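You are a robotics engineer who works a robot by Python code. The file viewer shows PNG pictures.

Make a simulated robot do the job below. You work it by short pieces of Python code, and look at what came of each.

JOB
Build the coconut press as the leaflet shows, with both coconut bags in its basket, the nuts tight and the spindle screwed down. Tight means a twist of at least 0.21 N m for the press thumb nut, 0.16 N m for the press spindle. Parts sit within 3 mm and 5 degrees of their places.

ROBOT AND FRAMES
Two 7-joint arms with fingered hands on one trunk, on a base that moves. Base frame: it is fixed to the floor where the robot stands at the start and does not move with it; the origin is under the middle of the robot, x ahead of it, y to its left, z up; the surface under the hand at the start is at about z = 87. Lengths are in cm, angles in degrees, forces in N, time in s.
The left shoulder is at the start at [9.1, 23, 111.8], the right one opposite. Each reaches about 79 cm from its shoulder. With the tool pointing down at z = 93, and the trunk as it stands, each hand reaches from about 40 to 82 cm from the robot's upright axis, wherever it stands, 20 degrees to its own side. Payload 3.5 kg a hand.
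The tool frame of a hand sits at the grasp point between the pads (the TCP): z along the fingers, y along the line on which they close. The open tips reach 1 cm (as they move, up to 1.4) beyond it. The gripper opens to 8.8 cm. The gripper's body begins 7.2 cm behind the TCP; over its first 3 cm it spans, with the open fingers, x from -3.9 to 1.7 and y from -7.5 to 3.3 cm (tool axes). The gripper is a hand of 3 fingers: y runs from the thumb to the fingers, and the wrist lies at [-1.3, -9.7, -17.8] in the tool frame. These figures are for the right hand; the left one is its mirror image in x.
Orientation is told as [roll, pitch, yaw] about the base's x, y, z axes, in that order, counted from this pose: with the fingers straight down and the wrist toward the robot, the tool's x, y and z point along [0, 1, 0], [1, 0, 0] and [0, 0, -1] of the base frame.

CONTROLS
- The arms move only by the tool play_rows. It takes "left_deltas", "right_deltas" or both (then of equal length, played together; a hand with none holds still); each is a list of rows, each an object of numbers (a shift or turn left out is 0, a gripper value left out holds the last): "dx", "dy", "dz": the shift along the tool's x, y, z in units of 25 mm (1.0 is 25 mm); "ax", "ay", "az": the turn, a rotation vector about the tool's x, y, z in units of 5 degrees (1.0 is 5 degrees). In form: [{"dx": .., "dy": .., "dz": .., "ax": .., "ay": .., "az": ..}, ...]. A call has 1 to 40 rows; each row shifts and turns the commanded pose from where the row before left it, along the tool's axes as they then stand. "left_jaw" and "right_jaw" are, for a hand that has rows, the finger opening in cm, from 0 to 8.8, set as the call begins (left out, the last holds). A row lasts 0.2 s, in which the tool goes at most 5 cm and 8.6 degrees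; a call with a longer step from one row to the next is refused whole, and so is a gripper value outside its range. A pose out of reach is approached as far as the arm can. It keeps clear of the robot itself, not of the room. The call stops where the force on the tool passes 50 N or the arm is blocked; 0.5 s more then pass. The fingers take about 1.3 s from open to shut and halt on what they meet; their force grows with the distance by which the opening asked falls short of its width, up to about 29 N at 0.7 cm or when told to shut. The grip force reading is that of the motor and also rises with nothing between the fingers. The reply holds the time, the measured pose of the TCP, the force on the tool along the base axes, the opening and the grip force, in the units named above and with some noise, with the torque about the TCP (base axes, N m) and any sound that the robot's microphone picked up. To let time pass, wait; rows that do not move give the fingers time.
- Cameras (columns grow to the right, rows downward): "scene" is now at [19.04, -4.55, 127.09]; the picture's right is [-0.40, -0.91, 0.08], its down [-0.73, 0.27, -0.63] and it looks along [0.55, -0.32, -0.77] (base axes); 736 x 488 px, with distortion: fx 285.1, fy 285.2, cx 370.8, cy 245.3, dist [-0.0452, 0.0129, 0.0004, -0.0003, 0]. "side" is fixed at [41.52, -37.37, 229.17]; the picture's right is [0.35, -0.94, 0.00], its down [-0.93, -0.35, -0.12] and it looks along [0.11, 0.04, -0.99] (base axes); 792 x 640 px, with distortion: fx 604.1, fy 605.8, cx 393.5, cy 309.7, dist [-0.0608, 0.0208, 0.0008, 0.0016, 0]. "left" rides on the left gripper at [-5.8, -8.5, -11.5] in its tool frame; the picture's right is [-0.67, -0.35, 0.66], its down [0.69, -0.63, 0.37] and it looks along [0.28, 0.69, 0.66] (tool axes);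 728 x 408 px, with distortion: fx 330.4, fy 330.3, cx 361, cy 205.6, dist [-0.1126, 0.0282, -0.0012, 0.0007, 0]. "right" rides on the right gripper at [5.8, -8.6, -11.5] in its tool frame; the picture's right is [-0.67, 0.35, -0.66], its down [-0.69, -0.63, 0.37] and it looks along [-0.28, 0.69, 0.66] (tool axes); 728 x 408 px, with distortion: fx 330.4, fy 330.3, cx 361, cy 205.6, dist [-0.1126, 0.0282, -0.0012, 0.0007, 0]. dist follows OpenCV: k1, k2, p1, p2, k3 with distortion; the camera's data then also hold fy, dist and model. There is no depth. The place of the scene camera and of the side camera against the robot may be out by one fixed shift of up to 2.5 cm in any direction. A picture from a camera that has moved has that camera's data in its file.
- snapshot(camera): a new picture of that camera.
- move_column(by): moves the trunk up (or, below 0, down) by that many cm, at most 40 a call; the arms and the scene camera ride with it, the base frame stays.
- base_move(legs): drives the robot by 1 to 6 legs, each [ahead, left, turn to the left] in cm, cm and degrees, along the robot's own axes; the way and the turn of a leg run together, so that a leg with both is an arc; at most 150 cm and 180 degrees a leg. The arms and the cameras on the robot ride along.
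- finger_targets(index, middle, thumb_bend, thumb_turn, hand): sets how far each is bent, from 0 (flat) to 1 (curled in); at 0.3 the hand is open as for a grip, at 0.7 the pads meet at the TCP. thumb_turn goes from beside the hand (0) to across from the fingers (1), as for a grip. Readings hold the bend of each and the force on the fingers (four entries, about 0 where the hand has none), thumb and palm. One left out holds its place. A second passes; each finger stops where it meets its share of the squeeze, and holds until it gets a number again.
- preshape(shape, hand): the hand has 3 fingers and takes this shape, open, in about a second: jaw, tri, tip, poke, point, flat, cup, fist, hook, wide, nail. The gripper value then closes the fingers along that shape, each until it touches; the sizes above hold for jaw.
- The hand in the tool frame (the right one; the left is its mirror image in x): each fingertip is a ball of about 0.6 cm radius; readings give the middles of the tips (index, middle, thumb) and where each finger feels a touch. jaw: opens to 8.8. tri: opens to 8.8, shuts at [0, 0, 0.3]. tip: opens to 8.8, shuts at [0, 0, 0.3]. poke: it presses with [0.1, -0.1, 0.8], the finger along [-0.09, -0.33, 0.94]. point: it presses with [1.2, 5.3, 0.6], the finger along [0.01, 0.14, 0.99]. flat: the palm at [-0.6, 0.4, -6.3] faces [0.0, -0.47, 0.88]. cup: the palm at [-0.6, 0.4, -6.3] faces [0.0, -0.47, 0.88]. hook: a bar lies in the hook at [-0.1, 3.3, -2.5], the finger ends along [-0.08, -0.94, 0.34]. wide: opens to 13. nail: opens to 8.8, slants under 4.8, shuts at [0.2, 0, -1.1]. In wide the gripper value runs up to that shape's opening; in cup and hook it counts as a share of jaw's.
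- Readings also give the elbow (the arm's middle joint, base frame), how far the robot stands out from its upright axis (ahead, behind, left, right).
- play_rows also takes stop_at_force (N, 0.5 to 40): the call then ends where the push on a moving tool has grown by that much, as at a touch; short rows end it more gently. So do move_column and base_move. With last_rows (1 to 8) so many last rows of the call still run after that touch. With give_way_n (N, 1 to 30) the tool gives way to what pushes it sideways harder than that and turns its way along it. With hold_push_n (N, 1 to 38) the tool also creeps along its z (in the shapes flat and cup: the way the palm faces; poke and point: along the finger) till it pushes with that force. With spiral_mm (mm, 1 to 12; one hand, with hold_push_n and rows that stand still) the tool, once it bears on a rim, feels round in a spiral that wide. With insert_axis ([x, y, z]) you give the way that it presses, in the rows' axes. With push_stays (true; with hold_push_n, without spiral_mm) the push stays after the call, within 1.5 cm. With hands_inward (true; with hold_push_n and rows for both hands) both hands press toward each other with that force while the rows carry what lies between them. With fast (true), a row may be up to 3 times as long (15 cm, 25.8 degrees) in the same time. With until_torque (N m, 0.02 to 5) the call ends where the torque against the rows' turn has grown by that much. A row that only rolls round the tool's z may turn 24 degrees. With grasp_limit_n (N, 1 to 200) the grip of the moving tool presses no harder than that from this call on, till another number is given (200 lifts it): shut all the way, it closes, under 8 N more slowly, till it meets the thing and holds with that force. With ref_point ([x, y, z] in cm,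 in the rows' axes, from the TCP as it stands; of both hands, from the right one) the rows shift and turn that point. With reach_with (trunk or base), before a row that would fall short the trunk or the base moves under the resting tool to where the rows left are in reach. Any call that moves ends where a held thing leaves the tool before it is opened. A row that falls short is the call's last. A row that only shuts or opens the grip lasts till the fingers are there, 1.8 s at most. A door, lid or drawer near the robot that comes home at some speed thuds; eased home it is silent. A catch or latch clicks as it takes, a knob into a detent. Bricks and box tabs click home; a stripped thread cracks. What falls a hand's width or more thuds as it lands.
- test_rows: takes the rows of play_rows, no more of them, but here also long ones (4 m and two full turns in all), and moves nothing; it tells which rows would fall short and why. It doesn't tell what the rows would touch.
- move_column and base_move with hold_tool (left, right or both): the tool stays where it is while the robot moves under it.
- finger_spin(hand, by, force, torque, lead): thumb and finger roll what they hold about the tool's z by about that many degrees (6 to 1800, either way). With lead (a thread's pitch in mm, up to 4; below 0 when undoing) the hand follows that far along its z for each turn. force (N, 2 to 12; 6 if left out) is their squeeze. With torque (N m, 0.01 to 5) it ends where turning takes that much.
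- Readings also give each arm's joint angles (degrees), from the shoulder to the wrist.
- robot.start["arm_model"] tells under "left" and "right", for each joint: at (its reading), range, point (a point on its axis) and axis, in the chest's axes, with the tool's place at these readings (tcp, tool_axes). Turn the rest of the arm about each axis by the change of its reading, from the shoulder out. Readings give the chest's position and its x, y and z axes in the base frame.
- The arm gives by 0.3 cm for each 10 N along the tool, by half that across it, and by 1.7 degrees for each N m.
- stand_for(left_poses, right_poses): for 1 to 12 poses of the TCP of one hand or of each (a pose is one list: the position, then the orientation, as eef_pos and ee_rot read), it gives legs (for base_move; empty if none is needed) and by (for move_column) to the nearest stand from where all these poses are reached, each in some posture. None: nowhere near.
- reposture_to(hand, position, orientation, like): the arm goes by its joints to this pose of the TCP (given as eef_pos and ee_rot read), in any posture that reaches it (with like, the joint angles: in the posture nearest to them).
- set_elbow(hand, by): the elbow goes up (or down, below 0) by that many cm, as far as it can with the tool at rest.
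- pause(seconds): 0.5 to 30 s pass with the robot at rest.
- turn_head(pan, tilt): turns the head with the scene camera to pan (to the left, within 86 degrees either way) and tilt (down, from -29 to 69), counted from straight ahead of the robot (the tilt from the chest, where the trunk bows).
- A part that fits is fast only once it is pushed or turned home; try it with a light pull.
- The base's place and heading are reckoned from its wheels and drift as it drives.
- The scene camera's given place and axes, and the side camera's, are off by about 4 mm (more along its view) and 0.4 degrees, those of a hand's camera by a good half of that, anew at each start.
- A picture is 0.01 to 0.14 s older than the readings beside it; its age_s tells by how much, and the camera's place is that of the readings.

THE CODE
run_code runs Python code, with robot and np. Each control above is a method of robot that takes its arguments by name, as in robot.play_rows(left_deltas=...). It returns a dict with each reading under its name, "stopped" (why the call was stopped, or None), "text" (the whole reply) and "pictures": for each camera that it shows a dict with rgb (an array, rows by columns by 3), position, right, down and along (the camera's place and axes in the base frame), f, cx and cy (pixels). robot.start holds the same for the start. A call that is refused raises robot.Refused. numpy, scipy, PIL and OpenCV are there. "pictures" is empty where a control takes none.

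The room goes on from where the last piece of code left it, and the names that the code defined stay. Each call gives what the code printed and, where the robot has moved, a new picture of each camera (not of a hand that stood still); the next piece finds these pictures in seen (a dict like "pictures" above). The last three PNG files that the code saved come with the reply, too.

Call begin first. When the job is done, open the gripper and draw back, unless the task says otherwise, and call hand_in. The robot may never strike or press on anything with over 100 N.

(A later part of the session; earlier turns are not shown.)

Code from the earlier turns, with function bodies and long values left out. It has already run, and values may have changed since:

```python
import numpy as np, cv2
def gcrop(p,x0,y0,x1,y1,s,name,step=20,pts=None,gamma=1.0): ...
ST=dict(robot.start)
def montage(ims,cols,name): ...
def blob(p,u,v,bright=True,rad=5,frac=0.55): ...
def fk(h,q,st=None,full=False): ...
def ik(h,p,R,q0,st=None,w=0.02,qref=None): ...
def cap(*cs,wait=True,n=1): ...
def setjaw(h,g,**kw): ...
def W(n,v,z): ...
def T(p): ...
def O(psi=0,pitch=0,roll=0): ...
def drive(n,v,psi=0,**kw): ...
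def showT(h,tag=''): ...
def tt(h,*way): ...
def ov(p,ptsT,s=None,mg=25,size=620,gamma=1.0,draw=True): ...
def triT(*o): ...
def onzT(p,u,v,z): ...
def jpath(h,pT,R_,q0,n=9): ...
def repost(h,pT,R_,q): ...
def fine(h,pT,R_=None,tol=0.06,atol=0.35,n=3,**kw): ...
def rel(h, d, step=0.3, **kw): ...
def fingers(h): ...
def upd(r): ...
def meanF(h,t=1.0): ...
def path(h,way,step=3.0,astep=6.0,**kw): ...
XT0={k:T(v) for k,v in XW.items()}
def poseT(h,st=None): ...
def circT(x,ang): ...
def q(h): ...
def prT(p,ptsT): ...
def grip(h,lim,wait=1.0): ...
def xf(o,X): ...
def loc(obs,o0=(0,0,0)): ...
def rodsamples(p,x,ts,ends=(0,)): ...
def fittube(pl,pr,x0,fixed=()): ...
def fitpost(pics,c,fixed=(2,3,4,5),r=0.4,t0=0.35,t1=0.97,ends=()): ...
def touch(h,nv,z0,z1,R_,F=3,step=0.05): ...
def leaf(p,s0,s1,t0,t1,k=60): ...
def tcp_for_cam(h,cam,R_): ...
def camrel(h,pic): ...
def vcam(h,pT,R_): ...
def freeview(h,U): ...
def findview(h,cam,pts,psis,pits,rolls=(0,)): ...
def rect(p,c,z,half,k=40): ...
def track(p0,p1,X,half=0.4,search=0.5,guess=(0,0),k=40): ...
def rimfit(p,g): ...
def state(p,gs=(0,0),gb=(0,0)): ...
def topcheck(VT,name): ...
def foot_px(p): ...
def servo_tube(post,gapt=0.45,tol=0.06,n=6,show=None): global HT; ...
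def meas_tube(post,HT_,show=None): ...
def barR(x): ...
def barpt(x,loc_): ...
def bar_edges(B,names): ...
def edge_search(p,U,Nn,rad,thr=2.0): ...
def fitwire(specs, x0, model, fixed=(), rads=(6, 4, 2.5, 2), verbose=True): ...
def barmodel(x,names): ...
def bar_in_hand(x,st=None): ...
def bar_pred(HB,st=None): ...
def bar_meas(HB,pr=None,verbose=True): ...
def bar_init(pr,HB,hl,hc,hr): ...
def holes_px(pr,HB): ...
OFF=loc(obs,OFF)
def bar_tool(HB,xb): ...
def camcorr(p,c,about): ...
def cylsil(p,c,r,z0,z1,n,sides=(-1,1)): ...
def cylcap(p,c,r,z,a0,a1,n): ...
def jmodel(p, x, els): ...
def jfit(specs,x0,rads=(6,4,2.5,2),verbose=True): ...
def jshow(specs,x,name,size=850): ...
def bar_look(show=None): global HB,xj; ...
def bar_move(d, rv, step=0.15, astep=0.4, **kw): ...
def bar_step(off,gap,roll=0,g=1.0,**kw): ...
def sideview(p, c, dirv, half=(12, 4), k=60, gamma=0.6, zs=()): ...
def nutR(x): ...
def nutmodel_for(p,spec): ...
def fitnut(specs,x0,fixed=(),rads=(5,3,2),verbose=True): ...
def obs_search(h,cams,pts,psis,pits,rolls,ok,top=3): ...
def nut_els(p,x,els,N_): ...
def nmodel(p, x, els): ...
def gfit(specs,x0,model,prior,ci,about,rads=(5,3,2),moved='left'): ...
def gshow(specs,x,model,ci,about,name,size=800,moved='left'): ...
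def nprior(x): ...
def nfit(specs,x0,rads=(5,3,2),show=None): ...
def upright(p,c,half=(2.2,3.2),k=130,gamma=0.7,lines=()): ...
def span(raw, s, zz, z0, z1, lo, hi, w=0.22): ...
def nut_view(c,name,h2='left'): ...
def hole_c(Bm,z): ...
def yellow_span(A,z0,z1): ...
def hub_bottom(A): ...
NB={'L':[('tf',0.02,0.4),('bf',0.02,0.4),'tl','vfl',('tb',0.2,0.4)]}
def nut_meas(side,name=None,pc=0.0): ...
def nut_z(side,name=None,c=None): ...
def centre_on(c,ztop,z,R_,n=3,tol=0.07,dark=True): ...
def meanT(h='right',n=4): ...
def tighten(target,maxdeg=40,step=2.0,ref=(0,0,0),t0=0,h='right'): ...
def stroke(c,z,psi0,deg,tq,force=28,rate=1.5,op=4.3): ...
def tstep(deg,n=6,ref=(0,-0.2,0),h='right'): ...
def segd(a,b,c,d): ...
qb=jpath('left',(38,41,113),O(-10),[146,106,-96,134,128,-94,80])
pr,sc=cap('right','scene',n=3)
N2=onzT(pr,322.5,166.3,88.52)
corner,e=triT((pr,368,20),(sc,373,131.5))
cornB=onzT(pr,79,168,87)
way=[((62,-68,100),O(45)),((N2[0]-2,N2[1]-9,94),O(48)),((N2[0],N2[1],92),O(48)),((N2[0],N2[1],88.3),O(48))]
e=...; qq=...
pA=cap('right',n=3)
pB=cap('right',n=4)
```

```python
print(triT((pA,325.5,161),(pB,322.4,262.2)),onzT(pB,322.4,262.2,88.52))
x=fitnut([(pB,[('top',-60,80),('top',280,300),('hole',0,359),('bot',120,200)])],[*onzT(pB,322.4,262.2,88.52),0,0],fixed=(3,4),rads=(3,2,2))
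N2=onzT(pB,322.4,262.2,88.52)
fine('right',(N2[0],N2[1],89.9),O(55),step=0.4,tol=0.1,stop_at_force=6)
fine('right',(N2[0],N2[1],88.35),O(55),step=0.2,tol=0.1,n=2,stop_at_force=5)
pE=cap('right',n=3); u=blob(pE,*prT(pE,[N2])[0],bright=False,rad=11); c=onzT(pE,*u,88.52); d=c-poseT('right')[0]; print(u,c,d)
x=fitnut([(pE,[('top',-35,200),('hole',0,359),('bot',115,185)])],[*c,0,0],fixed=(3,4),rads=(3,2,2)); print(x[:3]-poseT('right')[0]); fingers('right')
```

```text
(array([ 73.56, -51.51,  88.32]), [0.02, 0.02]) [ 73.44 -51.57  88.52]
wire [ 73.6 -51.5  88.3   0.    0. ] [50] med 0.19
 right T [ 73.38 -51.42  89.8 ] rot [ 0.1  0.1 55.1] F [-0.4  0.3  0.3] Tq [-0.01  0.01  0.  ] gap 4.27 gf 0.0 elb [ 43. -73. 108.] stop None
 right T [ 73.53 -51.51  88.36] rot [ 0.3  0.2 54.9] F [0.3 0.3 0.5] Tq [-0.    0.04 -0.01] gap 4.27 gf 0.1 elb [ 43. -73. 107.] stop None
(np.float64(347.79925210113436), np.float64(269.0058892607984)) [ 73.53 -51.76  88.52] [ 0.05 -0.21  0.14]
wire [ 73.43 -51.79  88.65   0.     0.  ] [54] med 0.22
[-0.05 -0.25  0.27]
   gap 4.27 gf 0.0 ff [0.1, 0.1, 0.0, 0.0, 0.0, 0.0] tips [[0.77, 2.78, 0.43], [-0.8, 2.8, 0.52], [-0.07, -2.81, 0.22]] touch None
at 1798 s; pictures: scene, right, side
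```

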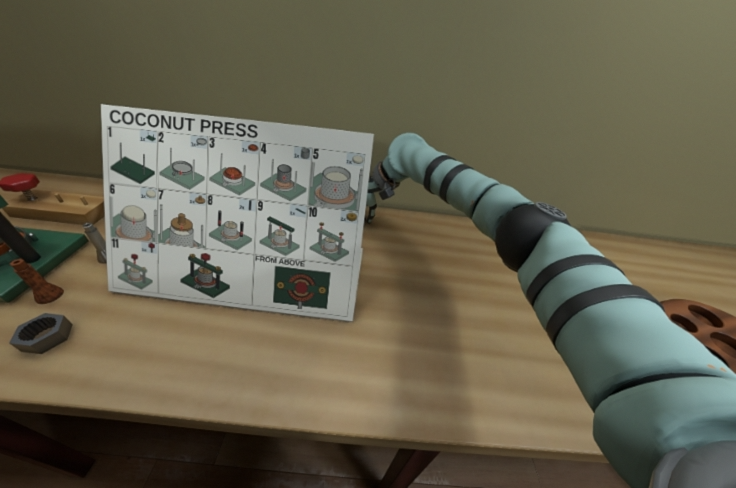

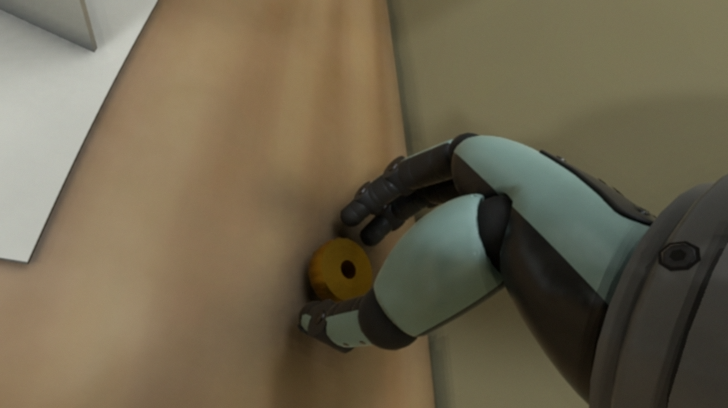

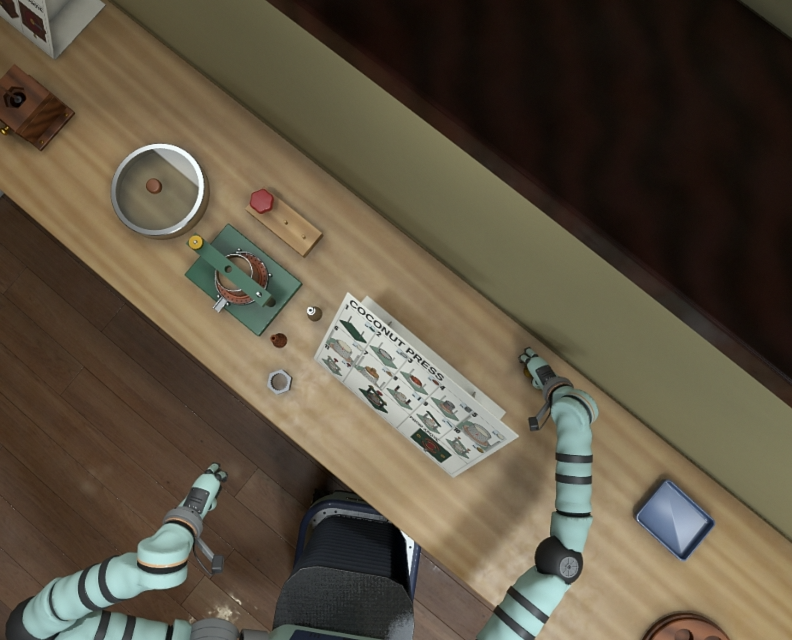

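```python
grip('right',10)
pF=cap('right',n=3)
rel('right',(-0.3,-0.3,3),step=0.4); upd(robot.pause(seconds=1.5)); fingers('right')
pE=cap('right',n=3)
montage([gcrop(p_,290,200,400,330,6,None,gamma=0.7) for p_ in (pF,pE)],2,'n_26.png')
if ST['right_finger_gap']>2.0 and ST['right_finger_force']>6:
    path('right',[((N2[0]-3,N2[1]-9,93.5),O(55)),((60,-70,100),O(50))],step=1.2,astep=4); fingers('right')
```

```text
right T [ 73.44 -51.5   88.48] rot [ 0.2  0.2 54.9] F [-0.2  1.3 -1.1] Tq [-0.01 -0.    0.03] gap 2.15 gf 9.6 elb [ 43. -73. 107.] stop None
   gap 2.15 gf 9.6 ff [3.3, 4.6, 0.0, 0.0, 7.9, 0.1] tips [[0.71, 1.46, 0.25], [-0.67, 1.6, 0.41], [0.02, -2.08, 0.28]] touch [[0.65, 1.02, 0.38], [-0.68, 1.2, 0.39], [0.0, -1.67, 0.33]]
 right T [ 73.09 -51.76  91.34] rot [ 0.2  0.2 54.9] F [ 0.  -0.4 -0.8] Tq [ 0.02 -0.02  0.01] gap 2.25 gf 10.2 elb [ 43. -74. 108.] stop None
   gap 2.3 gf 10.1 ff [3.5, 5.9, 0.1, 0.0, 9.4, 0.1] tips [[0.71, 1.46, 0.25], [-0.84, 1.74, 0.35], [-0.08, -2.03, 0.19]] touch [[0.59, 1.14, 0.29], [-0.79, 1.31, 0.27], [-0.2, -1.64, 0.2]]
 right T [ 59.95 -69.98 100.01] rot [ 0.1  0.  49.9] F [ 0.3  0.6 -0.4] Tq [-0.01  0.03  0.05] gap 2.31 gf 10.1 elb [ 30. -93. 118.] stop None
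   gap 2.31 gf 10.1 ff [3.4, 5.4, 0.0, 0.0, 8.8, 0.0] tips [[0.65, 1.46, 0.28], [-0.84, 1.74, 0.35], [0.0, -2.06, 0.23]] touch [[0.64, 1.1, 0.27], [-0.75, 1.29, 0.35], [-0.08, -1.61, 0.2]]
at 1809 s; pictures: scene, right, side, n_26.png
```

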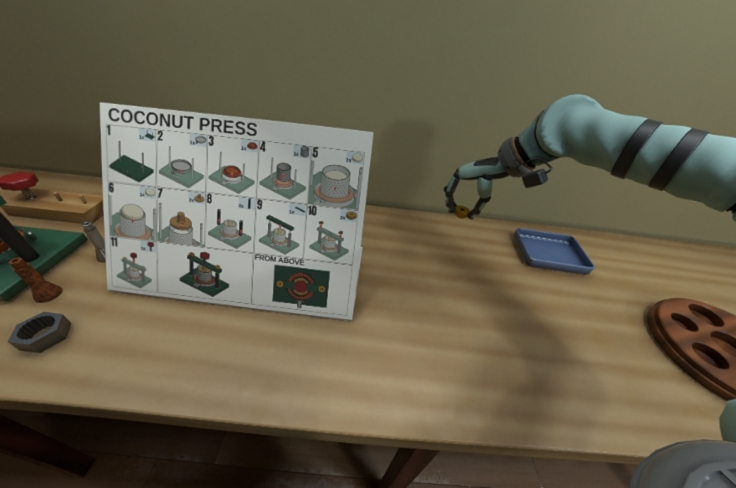

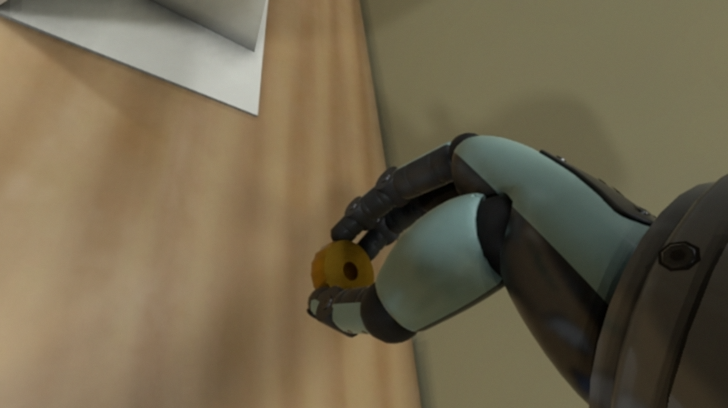

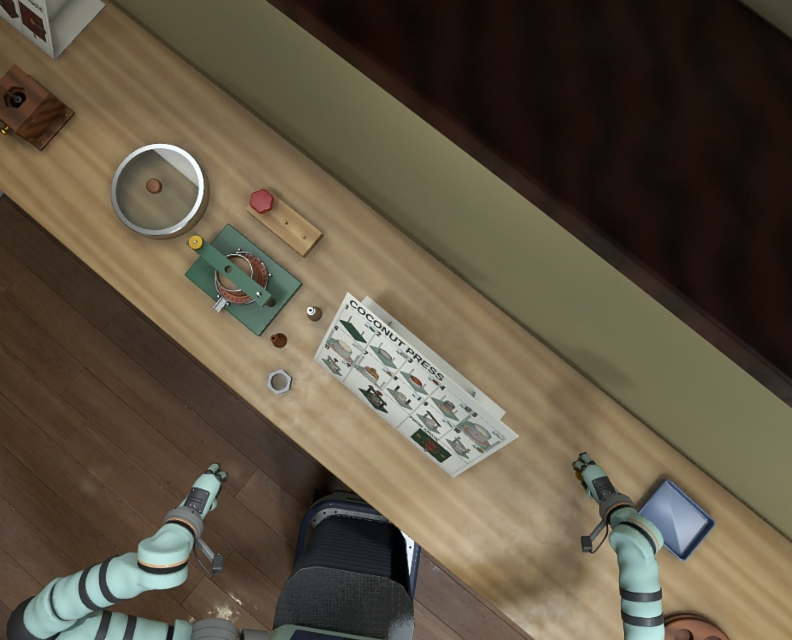

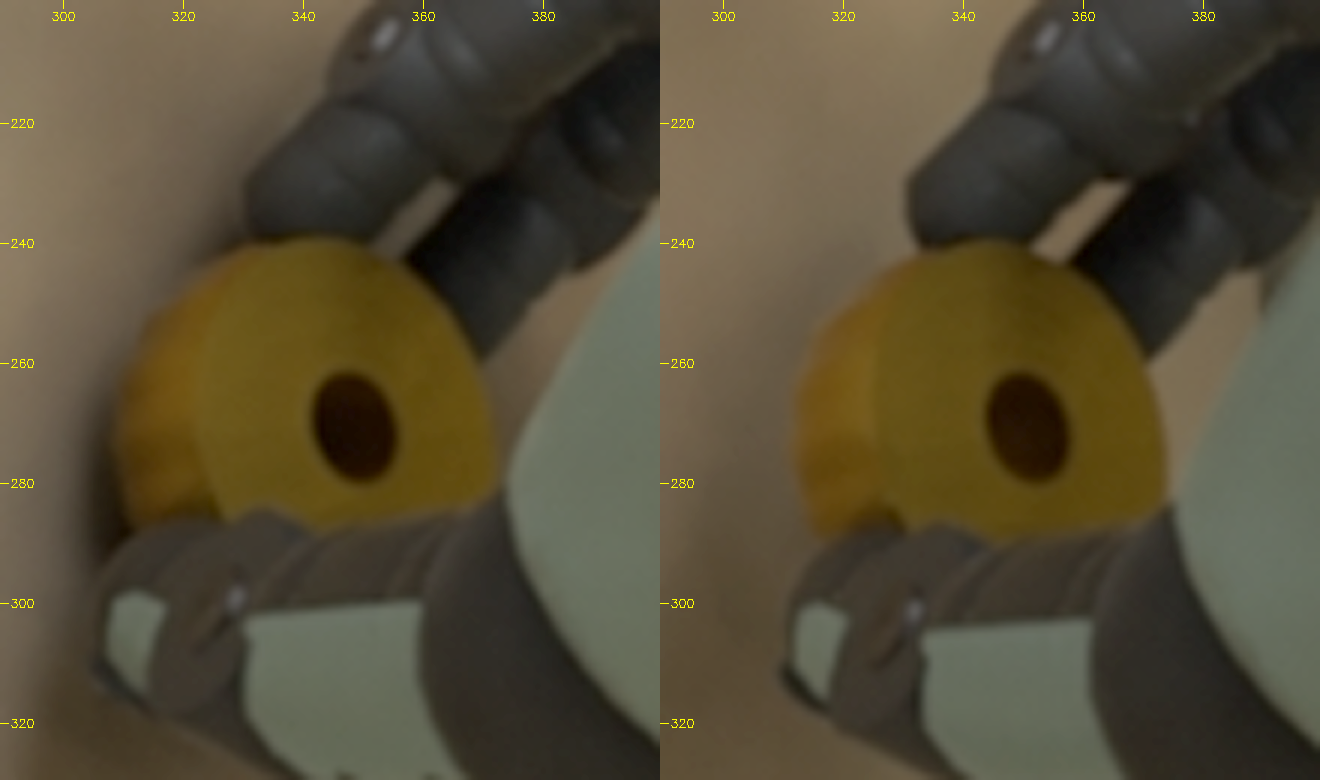

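```python
path('right',[((51,-70,110),O(38))],step=1.5,astep=4)
drive(-7,-51,-5,stop_at_force=12)
path('right',[((37,-72,111),O(15))],step=1.5,astep=4); fingers('right')
drive(-3,11,-5,stop_at_force=12)
upd(robot.turn_head(pan=0,tilt=35)); showT('right'); showT('left'); fingers('right')
```

```text
right T [ 50.93 -69.97 109.94] rot [-0.3 -0.1 38.2] F [-0.   0.4 -0.3] Tq [ 0.03  0.01 -0.01] gap 2.31 gf 10.2 elb [ 22. -95. 124.] stop None
base [ -6.14 -50.74  -4.6 ] stop None out [48.1, 26.1, 57.9, 57.7]
 right T [ 36.94 -71.96 111.  ] rot [-0.3 -0.2 15. ] F [-0.2  0.2 -0.4] Tq [ 0.01 -0.01  0.  ] gap 2.3 gf 10.2 elb [  17. -100.  118.] stop None
   gap 2.3 gf 10.2 ff [3.4, 5.3, 0.0, 0.0, 8.5, 0.0] tips [[0.75, 1.37, 0.33], [-0.84, 1.74, 0.35], [0.0, -2.06, 0.23]] touch [[0.67, 1.11, 0.26], [-0.84, 1.39, 0.29], [-0.1, -1.58, 0.18]]
base [-2.96  9.2  -5.2 ] stop None out [50.0, 26.2, 58.0, 53.7]
 right T [ 39.8  -12.28 111.  ] rot [-0.1 -0.2 14.3] F [-0.5 -0.5 -0.2] Tq [ 0.01 -0.03  0.02] gap 2.3 gf 9.9 elb [ 19. -40. 118.] stop None
 left T [ 39.44  31.96 113.03] rot [  0.   -0.2 -11.7] F [-0.5  0.2  0.1] Tq [-0.02 -0.01 -0.01] gap 0.55 gf 0.0 elb [ 16.  59. 123.] stop None
   gap 2.3 gf 9.9 ff [3.4, 5.3, 0.0, 0.1, 8.5, 0.1] tips [[0.75, 1.37, 0.33], [-0.84, 1.74, 0.35], [0.0, -2.06, 0.23]] touch [[0.56, 1.08, 0.32], [-0.81, 1.39, 0.3], [-0.1, -1.65, 0.09]]
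at 1834 s; pictures: scene, right, left, side
```

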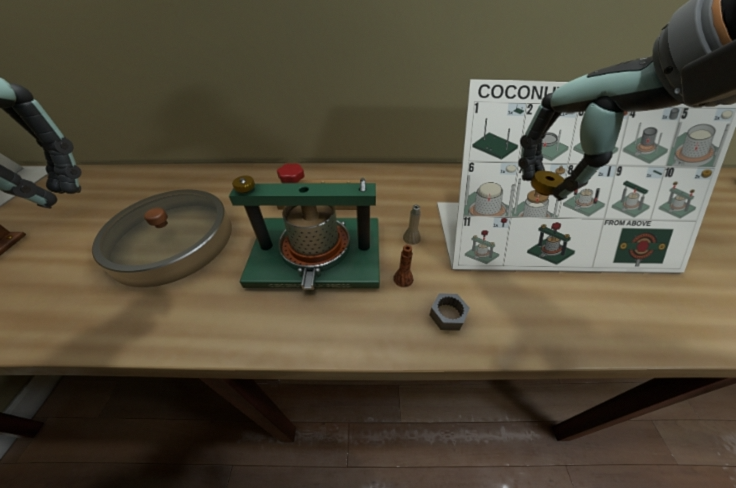

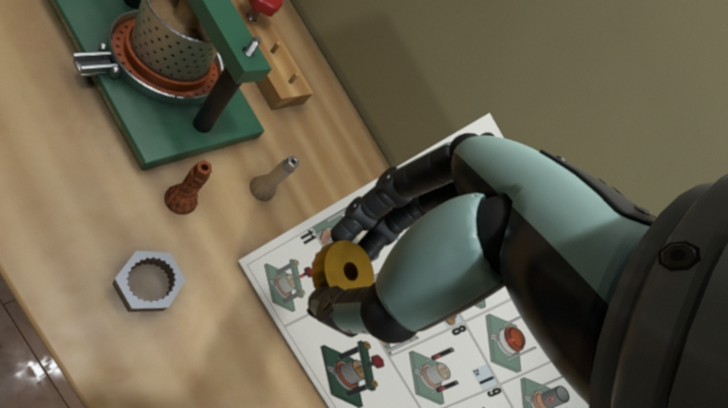

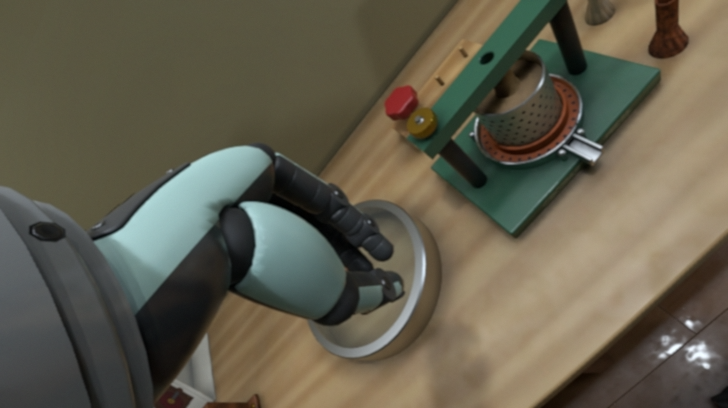

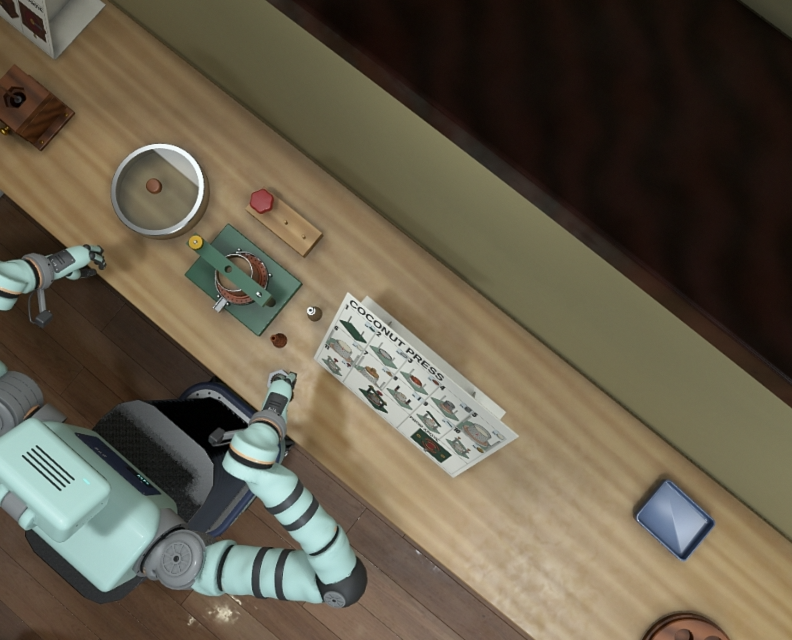

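```python
pl,pr,sc=cap('left','right','scene',n=3)
obs=[(pr,'pinFR',*blob(pr,114,68,rad=4)),(pr,'pinFL',*blob(pr,103,47,rad=4)),(pr,'postR',256,42),(pr,'brown',204,167.5),(pr,'silver',292.5,160.5),(pl,'postL',420,119.5),(pl,'pinBL',*blob(pl,472,134,rad=4)),(pl,'pinFL',*blob(pl,562,153,rad=4)),(pl,'pinFR',*blob(pl,580,131,rad=4)),(sc,'postR',363,181.5)]
OFF=loc(obs,OFF); XT={k:xf(OFF,v) for k,v in XT0.items()}
pL,pR=XT['postL'].copy(),XT['postR'].copy(); PM=(pL+pR)/2; yaw=OFF[2]+0.1; print(pL,pR,PM)
BARX=np.array([PM[0],PM[1],101.42,0,0,yaw])
pts=np.array([[pR[0]+a,pR[1]+b,z] for a in(-1.5,1.5) for b in (-1.5,1.5) for z in (101,106)])
def okL(a): return np.linalg.norm(a[:2]-pR[:2])>10.5 and a[2]>101 and (a[0]<PM[0]-5 or a[2]>106)
obs_search('left',[(36,22,104),(34,20,104),(38,24,104),(33,24,104)],pts,range(-70,41,10),range(-80,-19,10),(-40,-20,0,20,40),okL)
for ps in (100,80,60,40,20,0,-20):
    qq,e=ik('right',W(pR[0],pR[1],104),O(ps),[110,50,-60,100,110,-100,80]); J=T(fk('right',qq,full=True)[2]); 
    print(ps,qq.round(0),round(e,2),'elb',J[3].round(0),'wr',J[5].round(0),'leaf',round(segd(J[3],J[5],xf(OFF,np.array([59.4,-5.5,113.3])),xf(OFF,np.array([44.5,-5.2,87]))),1))
```

```text
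loc [ 5.36 -5.28 -5.47] [1.8 1.3 2.4 1.4 2.5 3.1 3.1 0.7 0.8 3. ]
[ 54.64  22.51 103.23] [ 52.9    4.91 103.25] [ 53.77  13.71 103.24]
(36, 22, 104) 83 -60 -70 20 [ 49.7  17.  109. ] [ 96.  86. -96. 135. -38. -59. 151.] elb [ 26.  56. 117.] wr [ 36.  31. 106.]
(36, 22, 104) 81 -40 -70 0 [ 50.2  17.6 108.1] [ 93.  85. -95. 135. -35. -61. 154.] elb [ 26.  56. 116.] wr [ 36.  31. 105.]
(36, 22, 104) 64 -50 -70 0 [ 49.3  15.2 108.1] [ 33.  46. -12. 129.  42. -21.  28.] elb [22. 51. 90.] wr [ 37.  31. 105.]
(34, 20, 104) 45 -40 -50 0 [ 48.7  15.3 103.1] [ 69.  80. -61. 138.   5. -46. 107.] elb [ 26.  56. 110.] wr [ 34.  29. 107.]
(34, 20, 104) 36 -10 -50 -40 [ 48.3  14.5 102.5] [ 31.  48. -18. 134.  27. -39.  73.] elb [21. 52. 90.] wr [ 35.  30. 103.]
(34, 20, 104) 31 -10 -60 -40 [ 48.4  14.5 105.1] [ 83.  80. -86. 135. -32. -57. 164.] elb [ 27.  55. 113.] wr [ 35.  29. 103.]
(38, 24, 104) 114 -60 -60 20 [ 52.1  18.4 106.9] [ 79.  87. -74. 130. -35. -37. 134.] elb [ 24.  57. 114.] wr [ 38.  33. 107.]
(38, 24, 104) 96 -50 -70 0 [ 51.3  17.2 108.1] [ 79.  85. -78. 126. 100.  43. -36.] elb [ 25.  57. 113.] wr [ 39.  33. 105.]
(38, 24, 104) 91 -70 -70 20 [ 50.6  16.7 109. ] [ 78.  85. -75. 127.  97.  41. -38.] elb [ 25.  57. 113.] wr [ 39.  33. 106.]
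(33, 24, 104) 70 -30 -70 -20 [ 46.7  17.9 107.6] [ 80.  90. -84. 137. 103.  54. -41.] elb [ 23.  58. 114.] wr [ 34.  34. 104.]
(33, 24, 104) 65 -10 -70 -40 [ 47.   18.5 107.7] [ 75.  89. -81. 137. 101.  59. -39.] elb [ 24.  58. 113.] wr [ 34.  33. 103.]
(33, 24, 104) 65 -10 -60 -40 [ 47.4  18.5 105.1] [ 22.  41.  -4. 135.  43. -31.  44.] elb [17. 50. 87.] wr [ 34.  33. 103.]
100 [  93.   25.  -34.   59.  136. -120.  -11.] 0.0 elb [ 34. -18. 109.] wr [ 56.  -4. 122.] leaf 12.8
80 [  91.   32.  -39.   73.  124. -103.    4.] 0.0 elb [ 33. -22. 109.] wr [ 52.  -5. 122.] leaf 14.7
60 [ 93.  38. -47.  83. 113. -91.  25.] 0.0 elb [ 33. -25. 111.] wr [ 49.  -4. 122.] leaf 17.4
40 [ 97.  42. -55.  91. 103. -87.  50.] 0.0 elb [ 32. -26. 113.] wr [ 46.  -2. 122.] leaf 20.2
20 [103.  42. -63.  94.  98. -92.  78.] 0.0 elb [ 32. -25. 116.] wr [ 44.   0. 122.] leaf 22.5
0 [ 109.   40.  -70.   94.  100. -102.  105.] 0.0 elb [ 32. -23. 118.] wr [ 43.   4. 122.] leaf 24.3
-20 [ 118.   36.  -80.   89.  108. -109.  128.] 0.0 elb [ 32. -19. 122.] wr [ 43.   7. 122.] leaf 25.9
at 1834 s; pictures: scene, side
```

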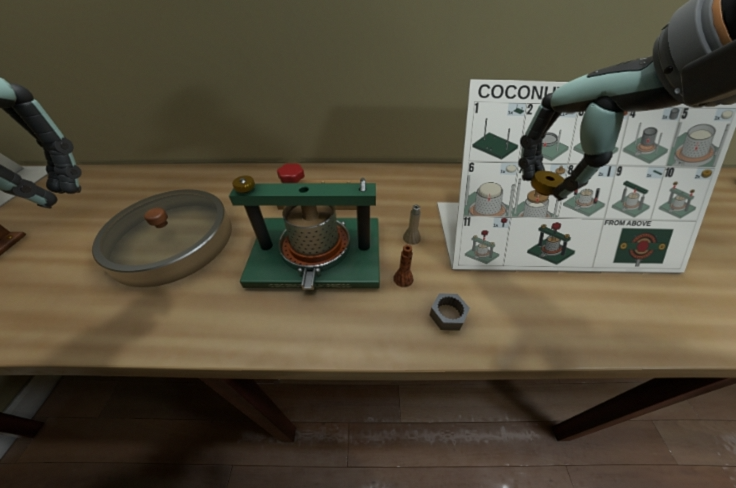

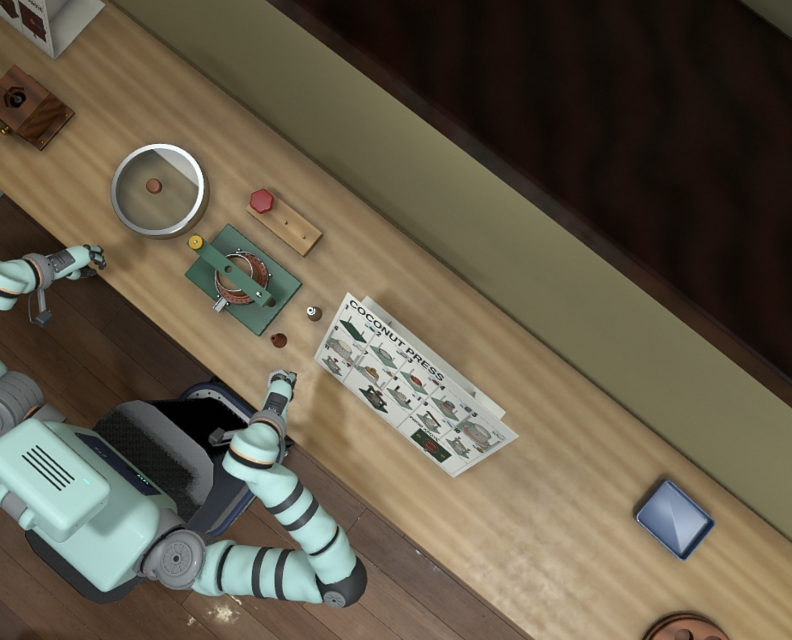

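```python
Rv=O(-48,-70,0); aL=tcp_for_cam('left',(37,25,104),Rv); print(aL,prT(vcam('left',aL,Rv),pts).round(0).tolist())
qb=jpath('left',aL+[-2,6,5],Rv,[100,88,-105,120,80,55,-30])
```

```text
[ 50.49  18.69 108.05] [[626.0, 249.0], [567.0, 194.0], [606.0, 272.0], [544.0, 211.0], [594.0, 271.0], [542.0, 219.0], [573.0, 292.0], [519.0, 235.0]]
[131.7 105.3 -82.2 132.  128.2 -94.3  79.2] [ 104.82  104.66 -103.34  132.39   89.53   42.59  -16.22] 0.0
0.0 [ 39.26  32.19 113.19] [ -0.  -0. -12.] elb [ 15.  59. 123.]
0.12 [ 40.42  29.15 111.6 ] [ -6.  -3. -20.] elb [ 16.  59. 122.]
0.25 [ 41.71  26.48 110.66] [-11.  -9. -27.] elb [ 16.  59. 122.]
0.38 [ 43.07  24.33 110.28] [-14. -17. -33.] elb [ 16.  59. 122.]
0.5 [ 44.44  22.82 110.35] [-15. -27. -38.] elb [ 16.  59. 121.]
0.62 [ 45.73  22.04 110.79] [-15. -38. -41.] elb [ 17.  59. 121.]
0.75 [ 46.88  22.06 111.48] [-12. -49. -43.] elb [ 17.  59. 120.]
0.88 [ 47.82  22.94 112.29] [ -7. -60. -45.] elb [ 17.  60. 120.]
1.0 [ 48.49  24.69 113.05] [  0. -70. -48.] elb [ 17.  60. 119.]
at 1834 s; pictures: none, as the robot has not moved
```

```python
repost('left',aL+[-2,6,5],Rv,qb)
print(tt('left',(aL,Rv)))
path('left',[(aL,Rv)],step=0.8,astep=3,stop_at_force=6)
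path('right',[((46,-4,111),O(50)),((pR[0],pR[1],109),O(75)),((pR[0],pR[1],106),O(75))],step=1.5,astep=4)
pl,pr,A,Bm=nut_view(pR,'n_27.png'); fingers('right'); print(A[4],Bm[4])
```

```text
left T [ 48.41  24.72 112.99] rot [  0.2 -70.1 -48. ] F [ 0.8 -0.5  0. ] Tq [-0.01  0.02  0.02] gap 0.55 gf 0.1 elb [ 16.  60. 119.] stop None
[93.5, 105.6, -90.9, 133.1, 90.4, 41.4, -16.1]
every row is in reach
 left T [ 50.43  18.68 108.13] rot [ -0.1 -70.  -48.4] F [-0.9  0.4 -0.1] Tq [ 0.03  0.02 -0.04] gap 0.55 gf 0.2 elb [ 24.  57. 117.] stop None
 right T [ 53.13   4.63 106.04] rot [-0.   0.4 75.1] F [-0.5 -0.7 -0.6] Tq [0.03 0.02 0.01] gap 2.3 gf 9.8 elb [ 33. -22. 110.] stop None
   gap 2.3 gf 10.0 ff [3.3, 5.2, 0.0, 0.0, 8.5, 0.1] tips [[0.75, 1.37, 0.33], [-0.84, 1.74, 0.35], [0.0, -2.06, 0.23]] touch [[0.56, 1.08, 0.29], [-0.79, 1.33, 0.36], [-0.04, -1.59, 0.16]]
[-0.79 -0.62] [ 0.67 -0.74]
at 1846 s; pictures: scene, right, left, side, n_27.png
```

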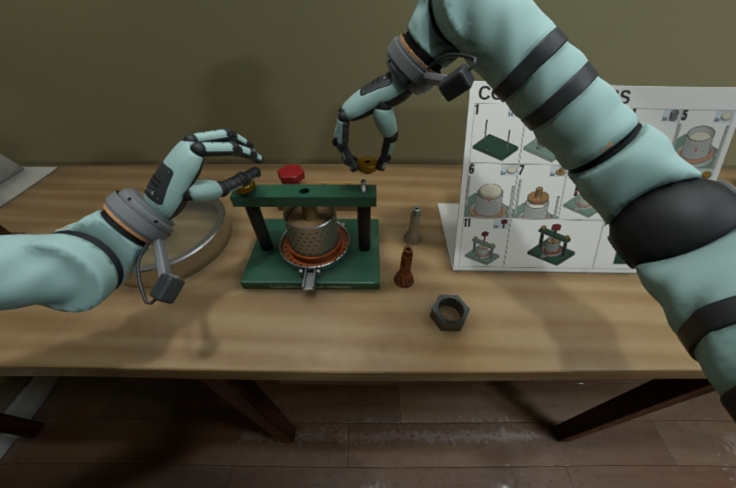

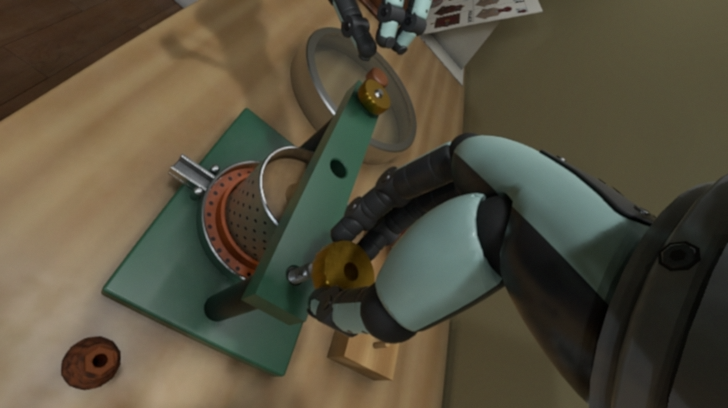

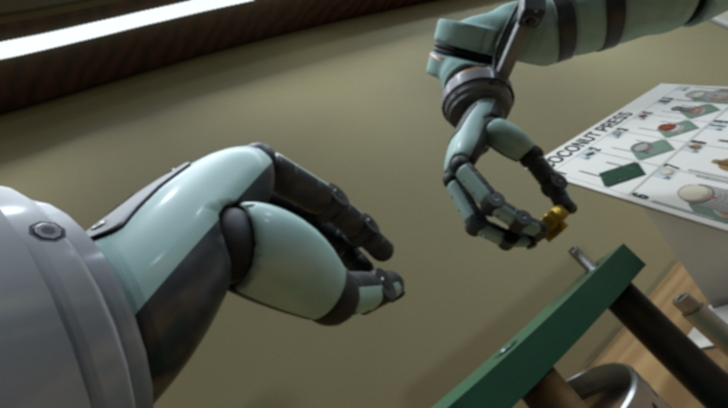

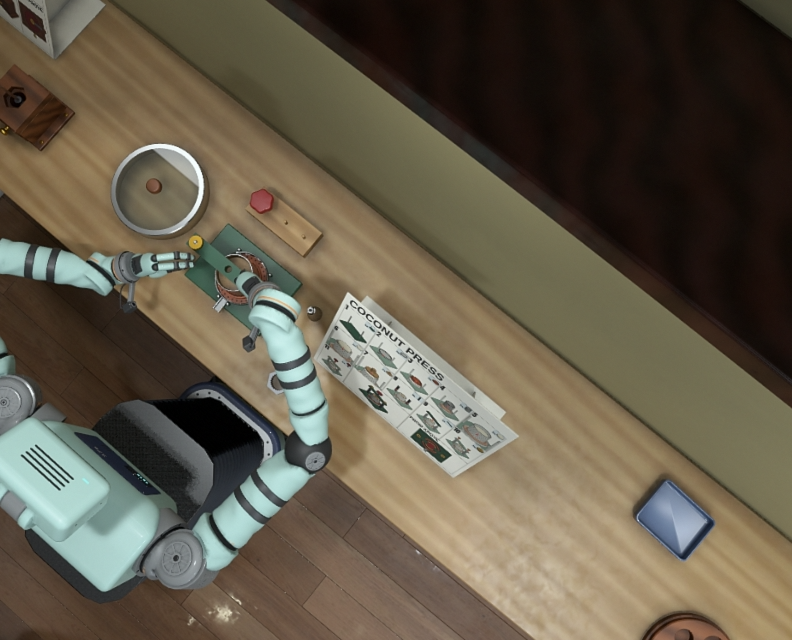

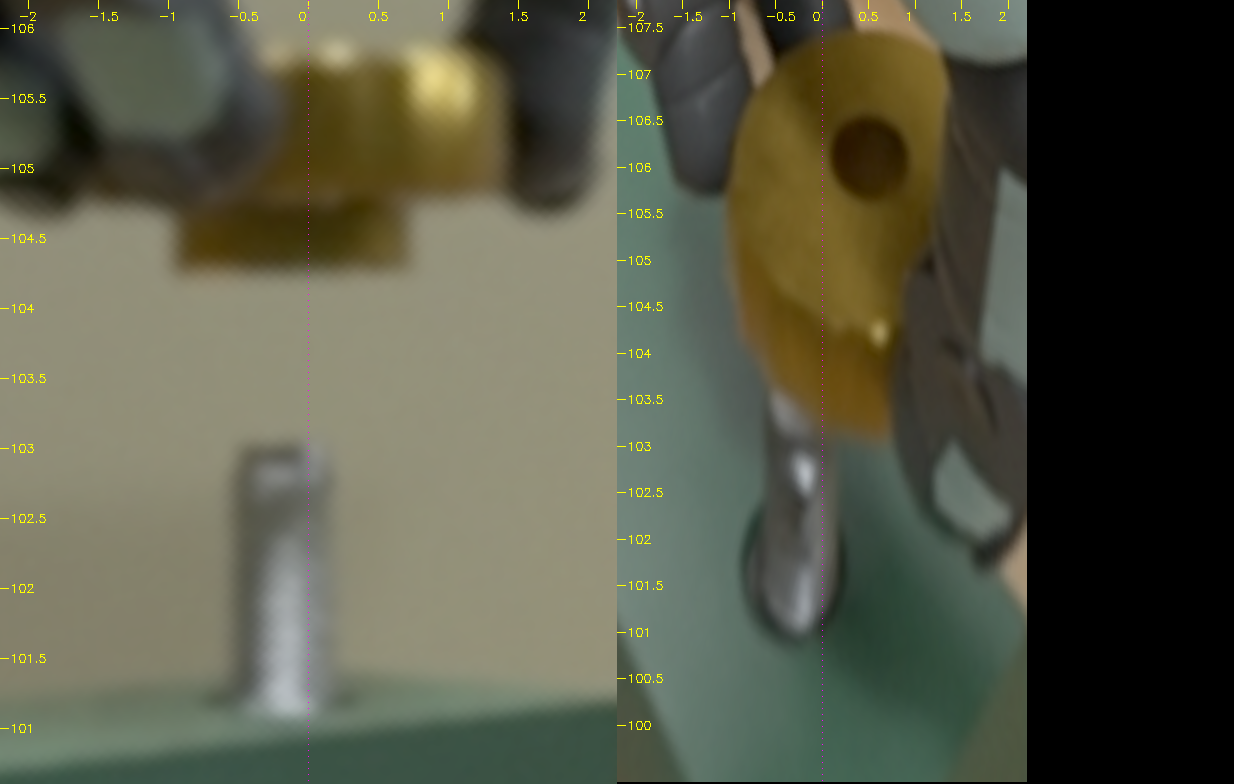

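```python
pR[:2]=(52.87,5.20); pL[:2]+=(-0.03,0.29); PM=(pL+pR)/2; BARX=np.array([PM[0],PM[1],101.55,0,0,yaw])
NB['R']=[('tf',0.3,0.98),('bf',0.6,0.98),('tr',0.1,0.6),('tb',0.2,0.52),('hc',80,260)]
rel('right',(-0.46,0.59,-0.2),step=0.15)
d,zb=nut_meas('R',pc=0.05)
rel('right',(-d[0]*0.85,-d[1]*0.85,103.3-zb),step=0.1); d,zb=nut_meas('R',pc=0.05)
for k in range(3):
    if np.linalg.norm(d)<0.05: break
    rel('right',(-d[0]*0.7,-d[1]*0.7,0),step=0.08); upd(robot.pause(seconds=0.5)); d,zb=nut_meas('R',pc=0.05)
d,zb=nut_meas('R','n_28.png',pc=0.05)
```

```text
right T [ 52.57   5.43 105.8 ] rot [-0.   0.4 75.1] F [ 1.   0.8 -0.9] Tq [ 0.02 -0.   -0.02] gap 2.3 gf 10.1 elb [ 33. -22. 110.] stop None
zb 104.14 hub [-0.77  0.66] post [-0.38  0.3 ] | hole [ -0.04 105.85] barhole 0.03 | o [-0.01 -0.11] d [-0.06  0.1 ]
 right T [ 52.64   5.25 105.04] rot [-0.   0.4 75.1] F [-0.6  0.2 -0.4] Tq [-0.01  0.02 -0.02] gap 2.3 gf 10.2 elb [ 33. -22. 109.] stop None
zb 103.31 hub [-0.89  0.61] post [-0.37  0.31] | hole [  0.07 104.97] barhole -0.01 | o [-0.11  0.03] d [0.1  0.05]
 right T [ 52.67   5.23 104.84] rot [-0.   0.4 75.1] F [ 0.9  0.3 -1.7] Tq [-0.03 -0.04  0.02] gap 2.3 gf 10.5 elb [ 33. -22. 109.] stop None
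zb 103.23 hub [-0.79  0.76] post [-0.37  0.3 ] | hole [  0.11 104.99] barhole 0.0 | o [0.02 0.06] d [ 0.02 -0.06]
 right T [ 52.68   5.23 104.83] rot [-0.   0.4 75.1] F [ 0.1 -0.8 -0.6] Tq [0.03 0.01 0.03] gap 2.3 gf 10.5 elb [ 33. -22. 109.] stop None
zb 103.23 hub [-0.79  0.78] post [-0.37  0.3 ] | hole [  0.11 104.99] barhole 0.01 | o [0.03 0.05] d [ 0.01 -0.06]
 right T [ 52.51   5.28 104.9 ] rot [-0.   0.4 75.1] F [ 0.2 -0.5 -1.4] Tq [-0.03 -0.02  0.02] gap 2.3 gf 10.3 elb [ 33. -22. 109.] stop None
zb 103.25 hub [-0.82  0.69] post [-0.38  0.31] | hole [  0.04 105.06] barhole 0.05 | o [-0.03 -0.06] d [-0.02  0.07]
zb 103.25 hub [-0.82  0.68] post [-0.38  0.3 ] | hole [  0.04 105.07] barhole 0.05 | o [-0.03 -0.07] d [-0.02  0.07]
at 1856 s; pictures: scene, right, side, n_28.png
```

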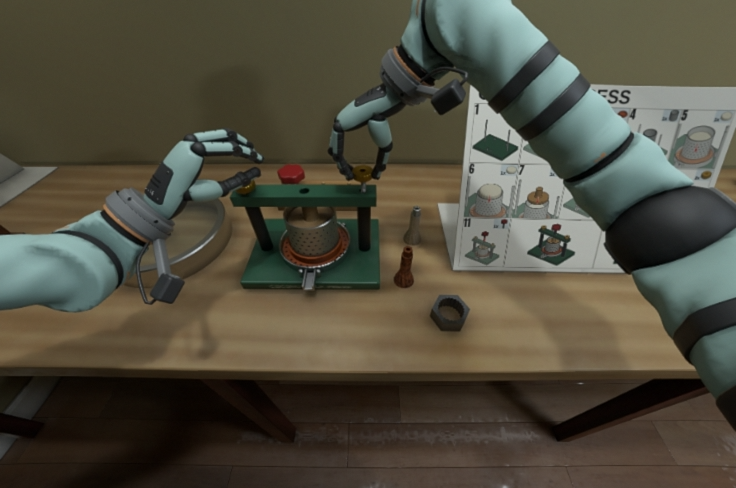

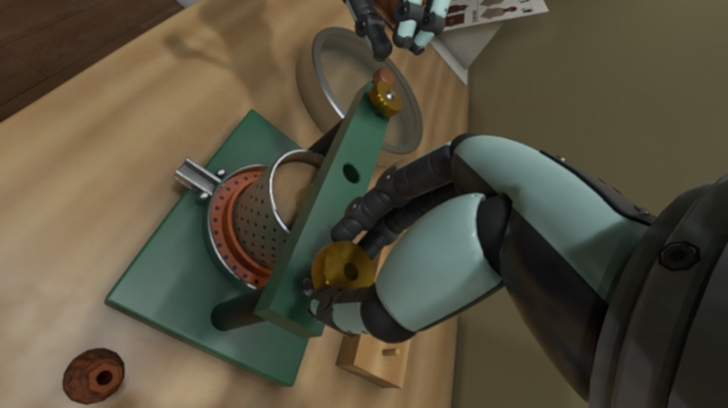

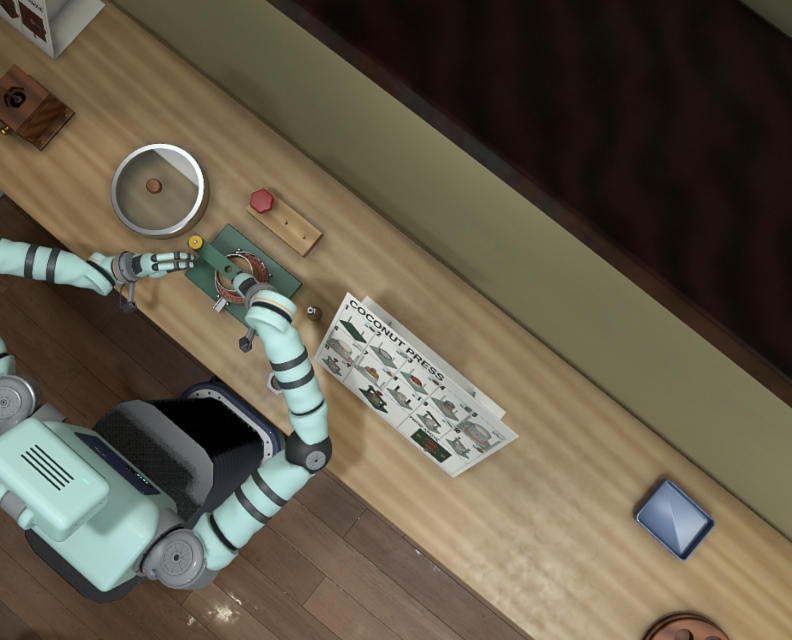

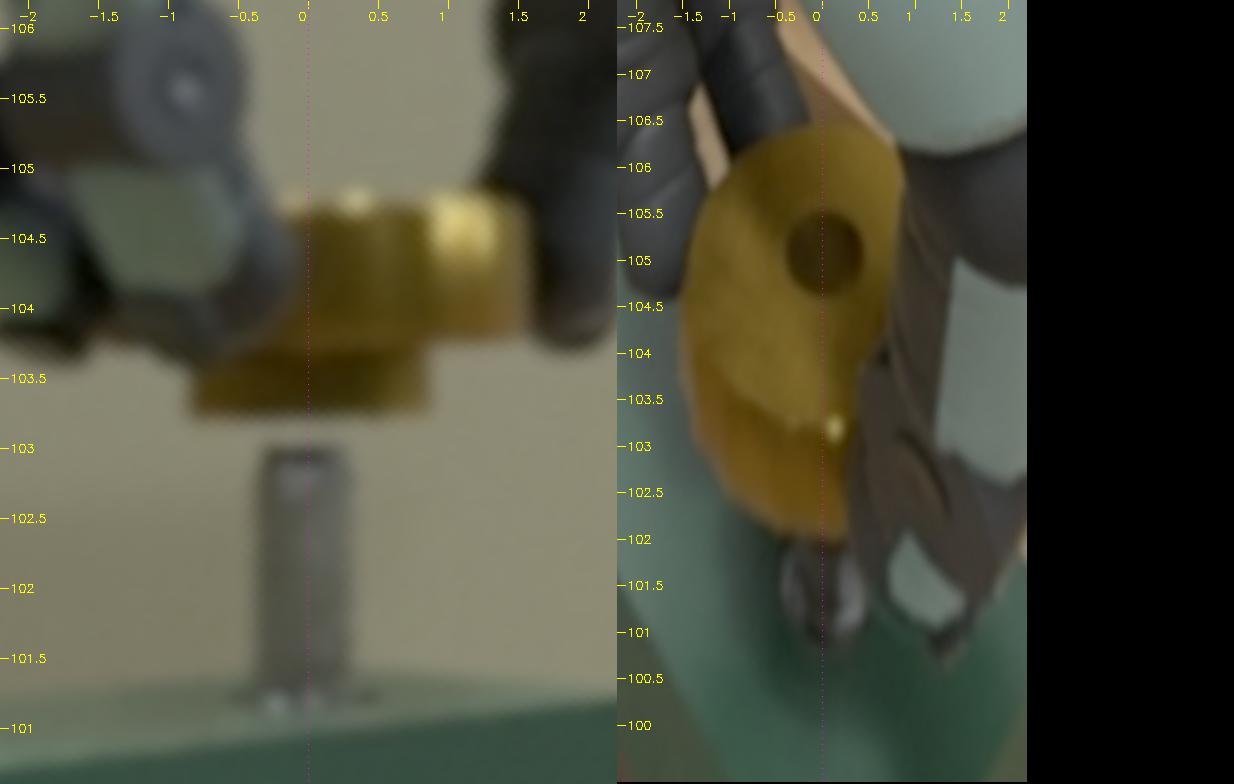

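```python
r=rel('right',(0.04,-0.02,-0.1),step=0.04)
r=rel('right',(0,0,-0.6),step=0.03,stop_at_force=3); print(meanF('right'))
zb,A=nut_z('R','n_29.png'); fingers('right')
```

```text
right T [ 52.52   5.29 104.9 ] rot [-0.   0.4 75.1] F [ 0.1 -0.2 -1.1] Tq [-0.02 -0.02  0.  ] gap 2.26 gf 9.7 elb [ 33. -22. 109.] stop None
 right T [ 52.57   5.32 104.4 ] rot [-0.   0.4 75.1] F [ 1.4 -0.1 -0.1] Tq [-0.01 -0.01 -0.01] gap 2.26 gf 10.3 elb [ 33. -23. 109.] stop None
(array([ 0.44, -0.07, -0.3 ]), array([ 0.01, -0.03, -0.03]))
hub bottom 102.6
   gap 2.26 gf 10.0 ff [2.4, 6.5, 0.0, 0.0, 8.8, 0.0] tips [[0.78, 1.34, 0.29], [-0.77, 1.58, 0.23], [0.0, -2.06, 0.23]] touch [[0.62, 1.15, 0.29], [-0.66, 1.33, 0.27], [-0.04, -1.57, 0.2]]
at 1862 s; pictures: scene, right, side, n_29.png
```

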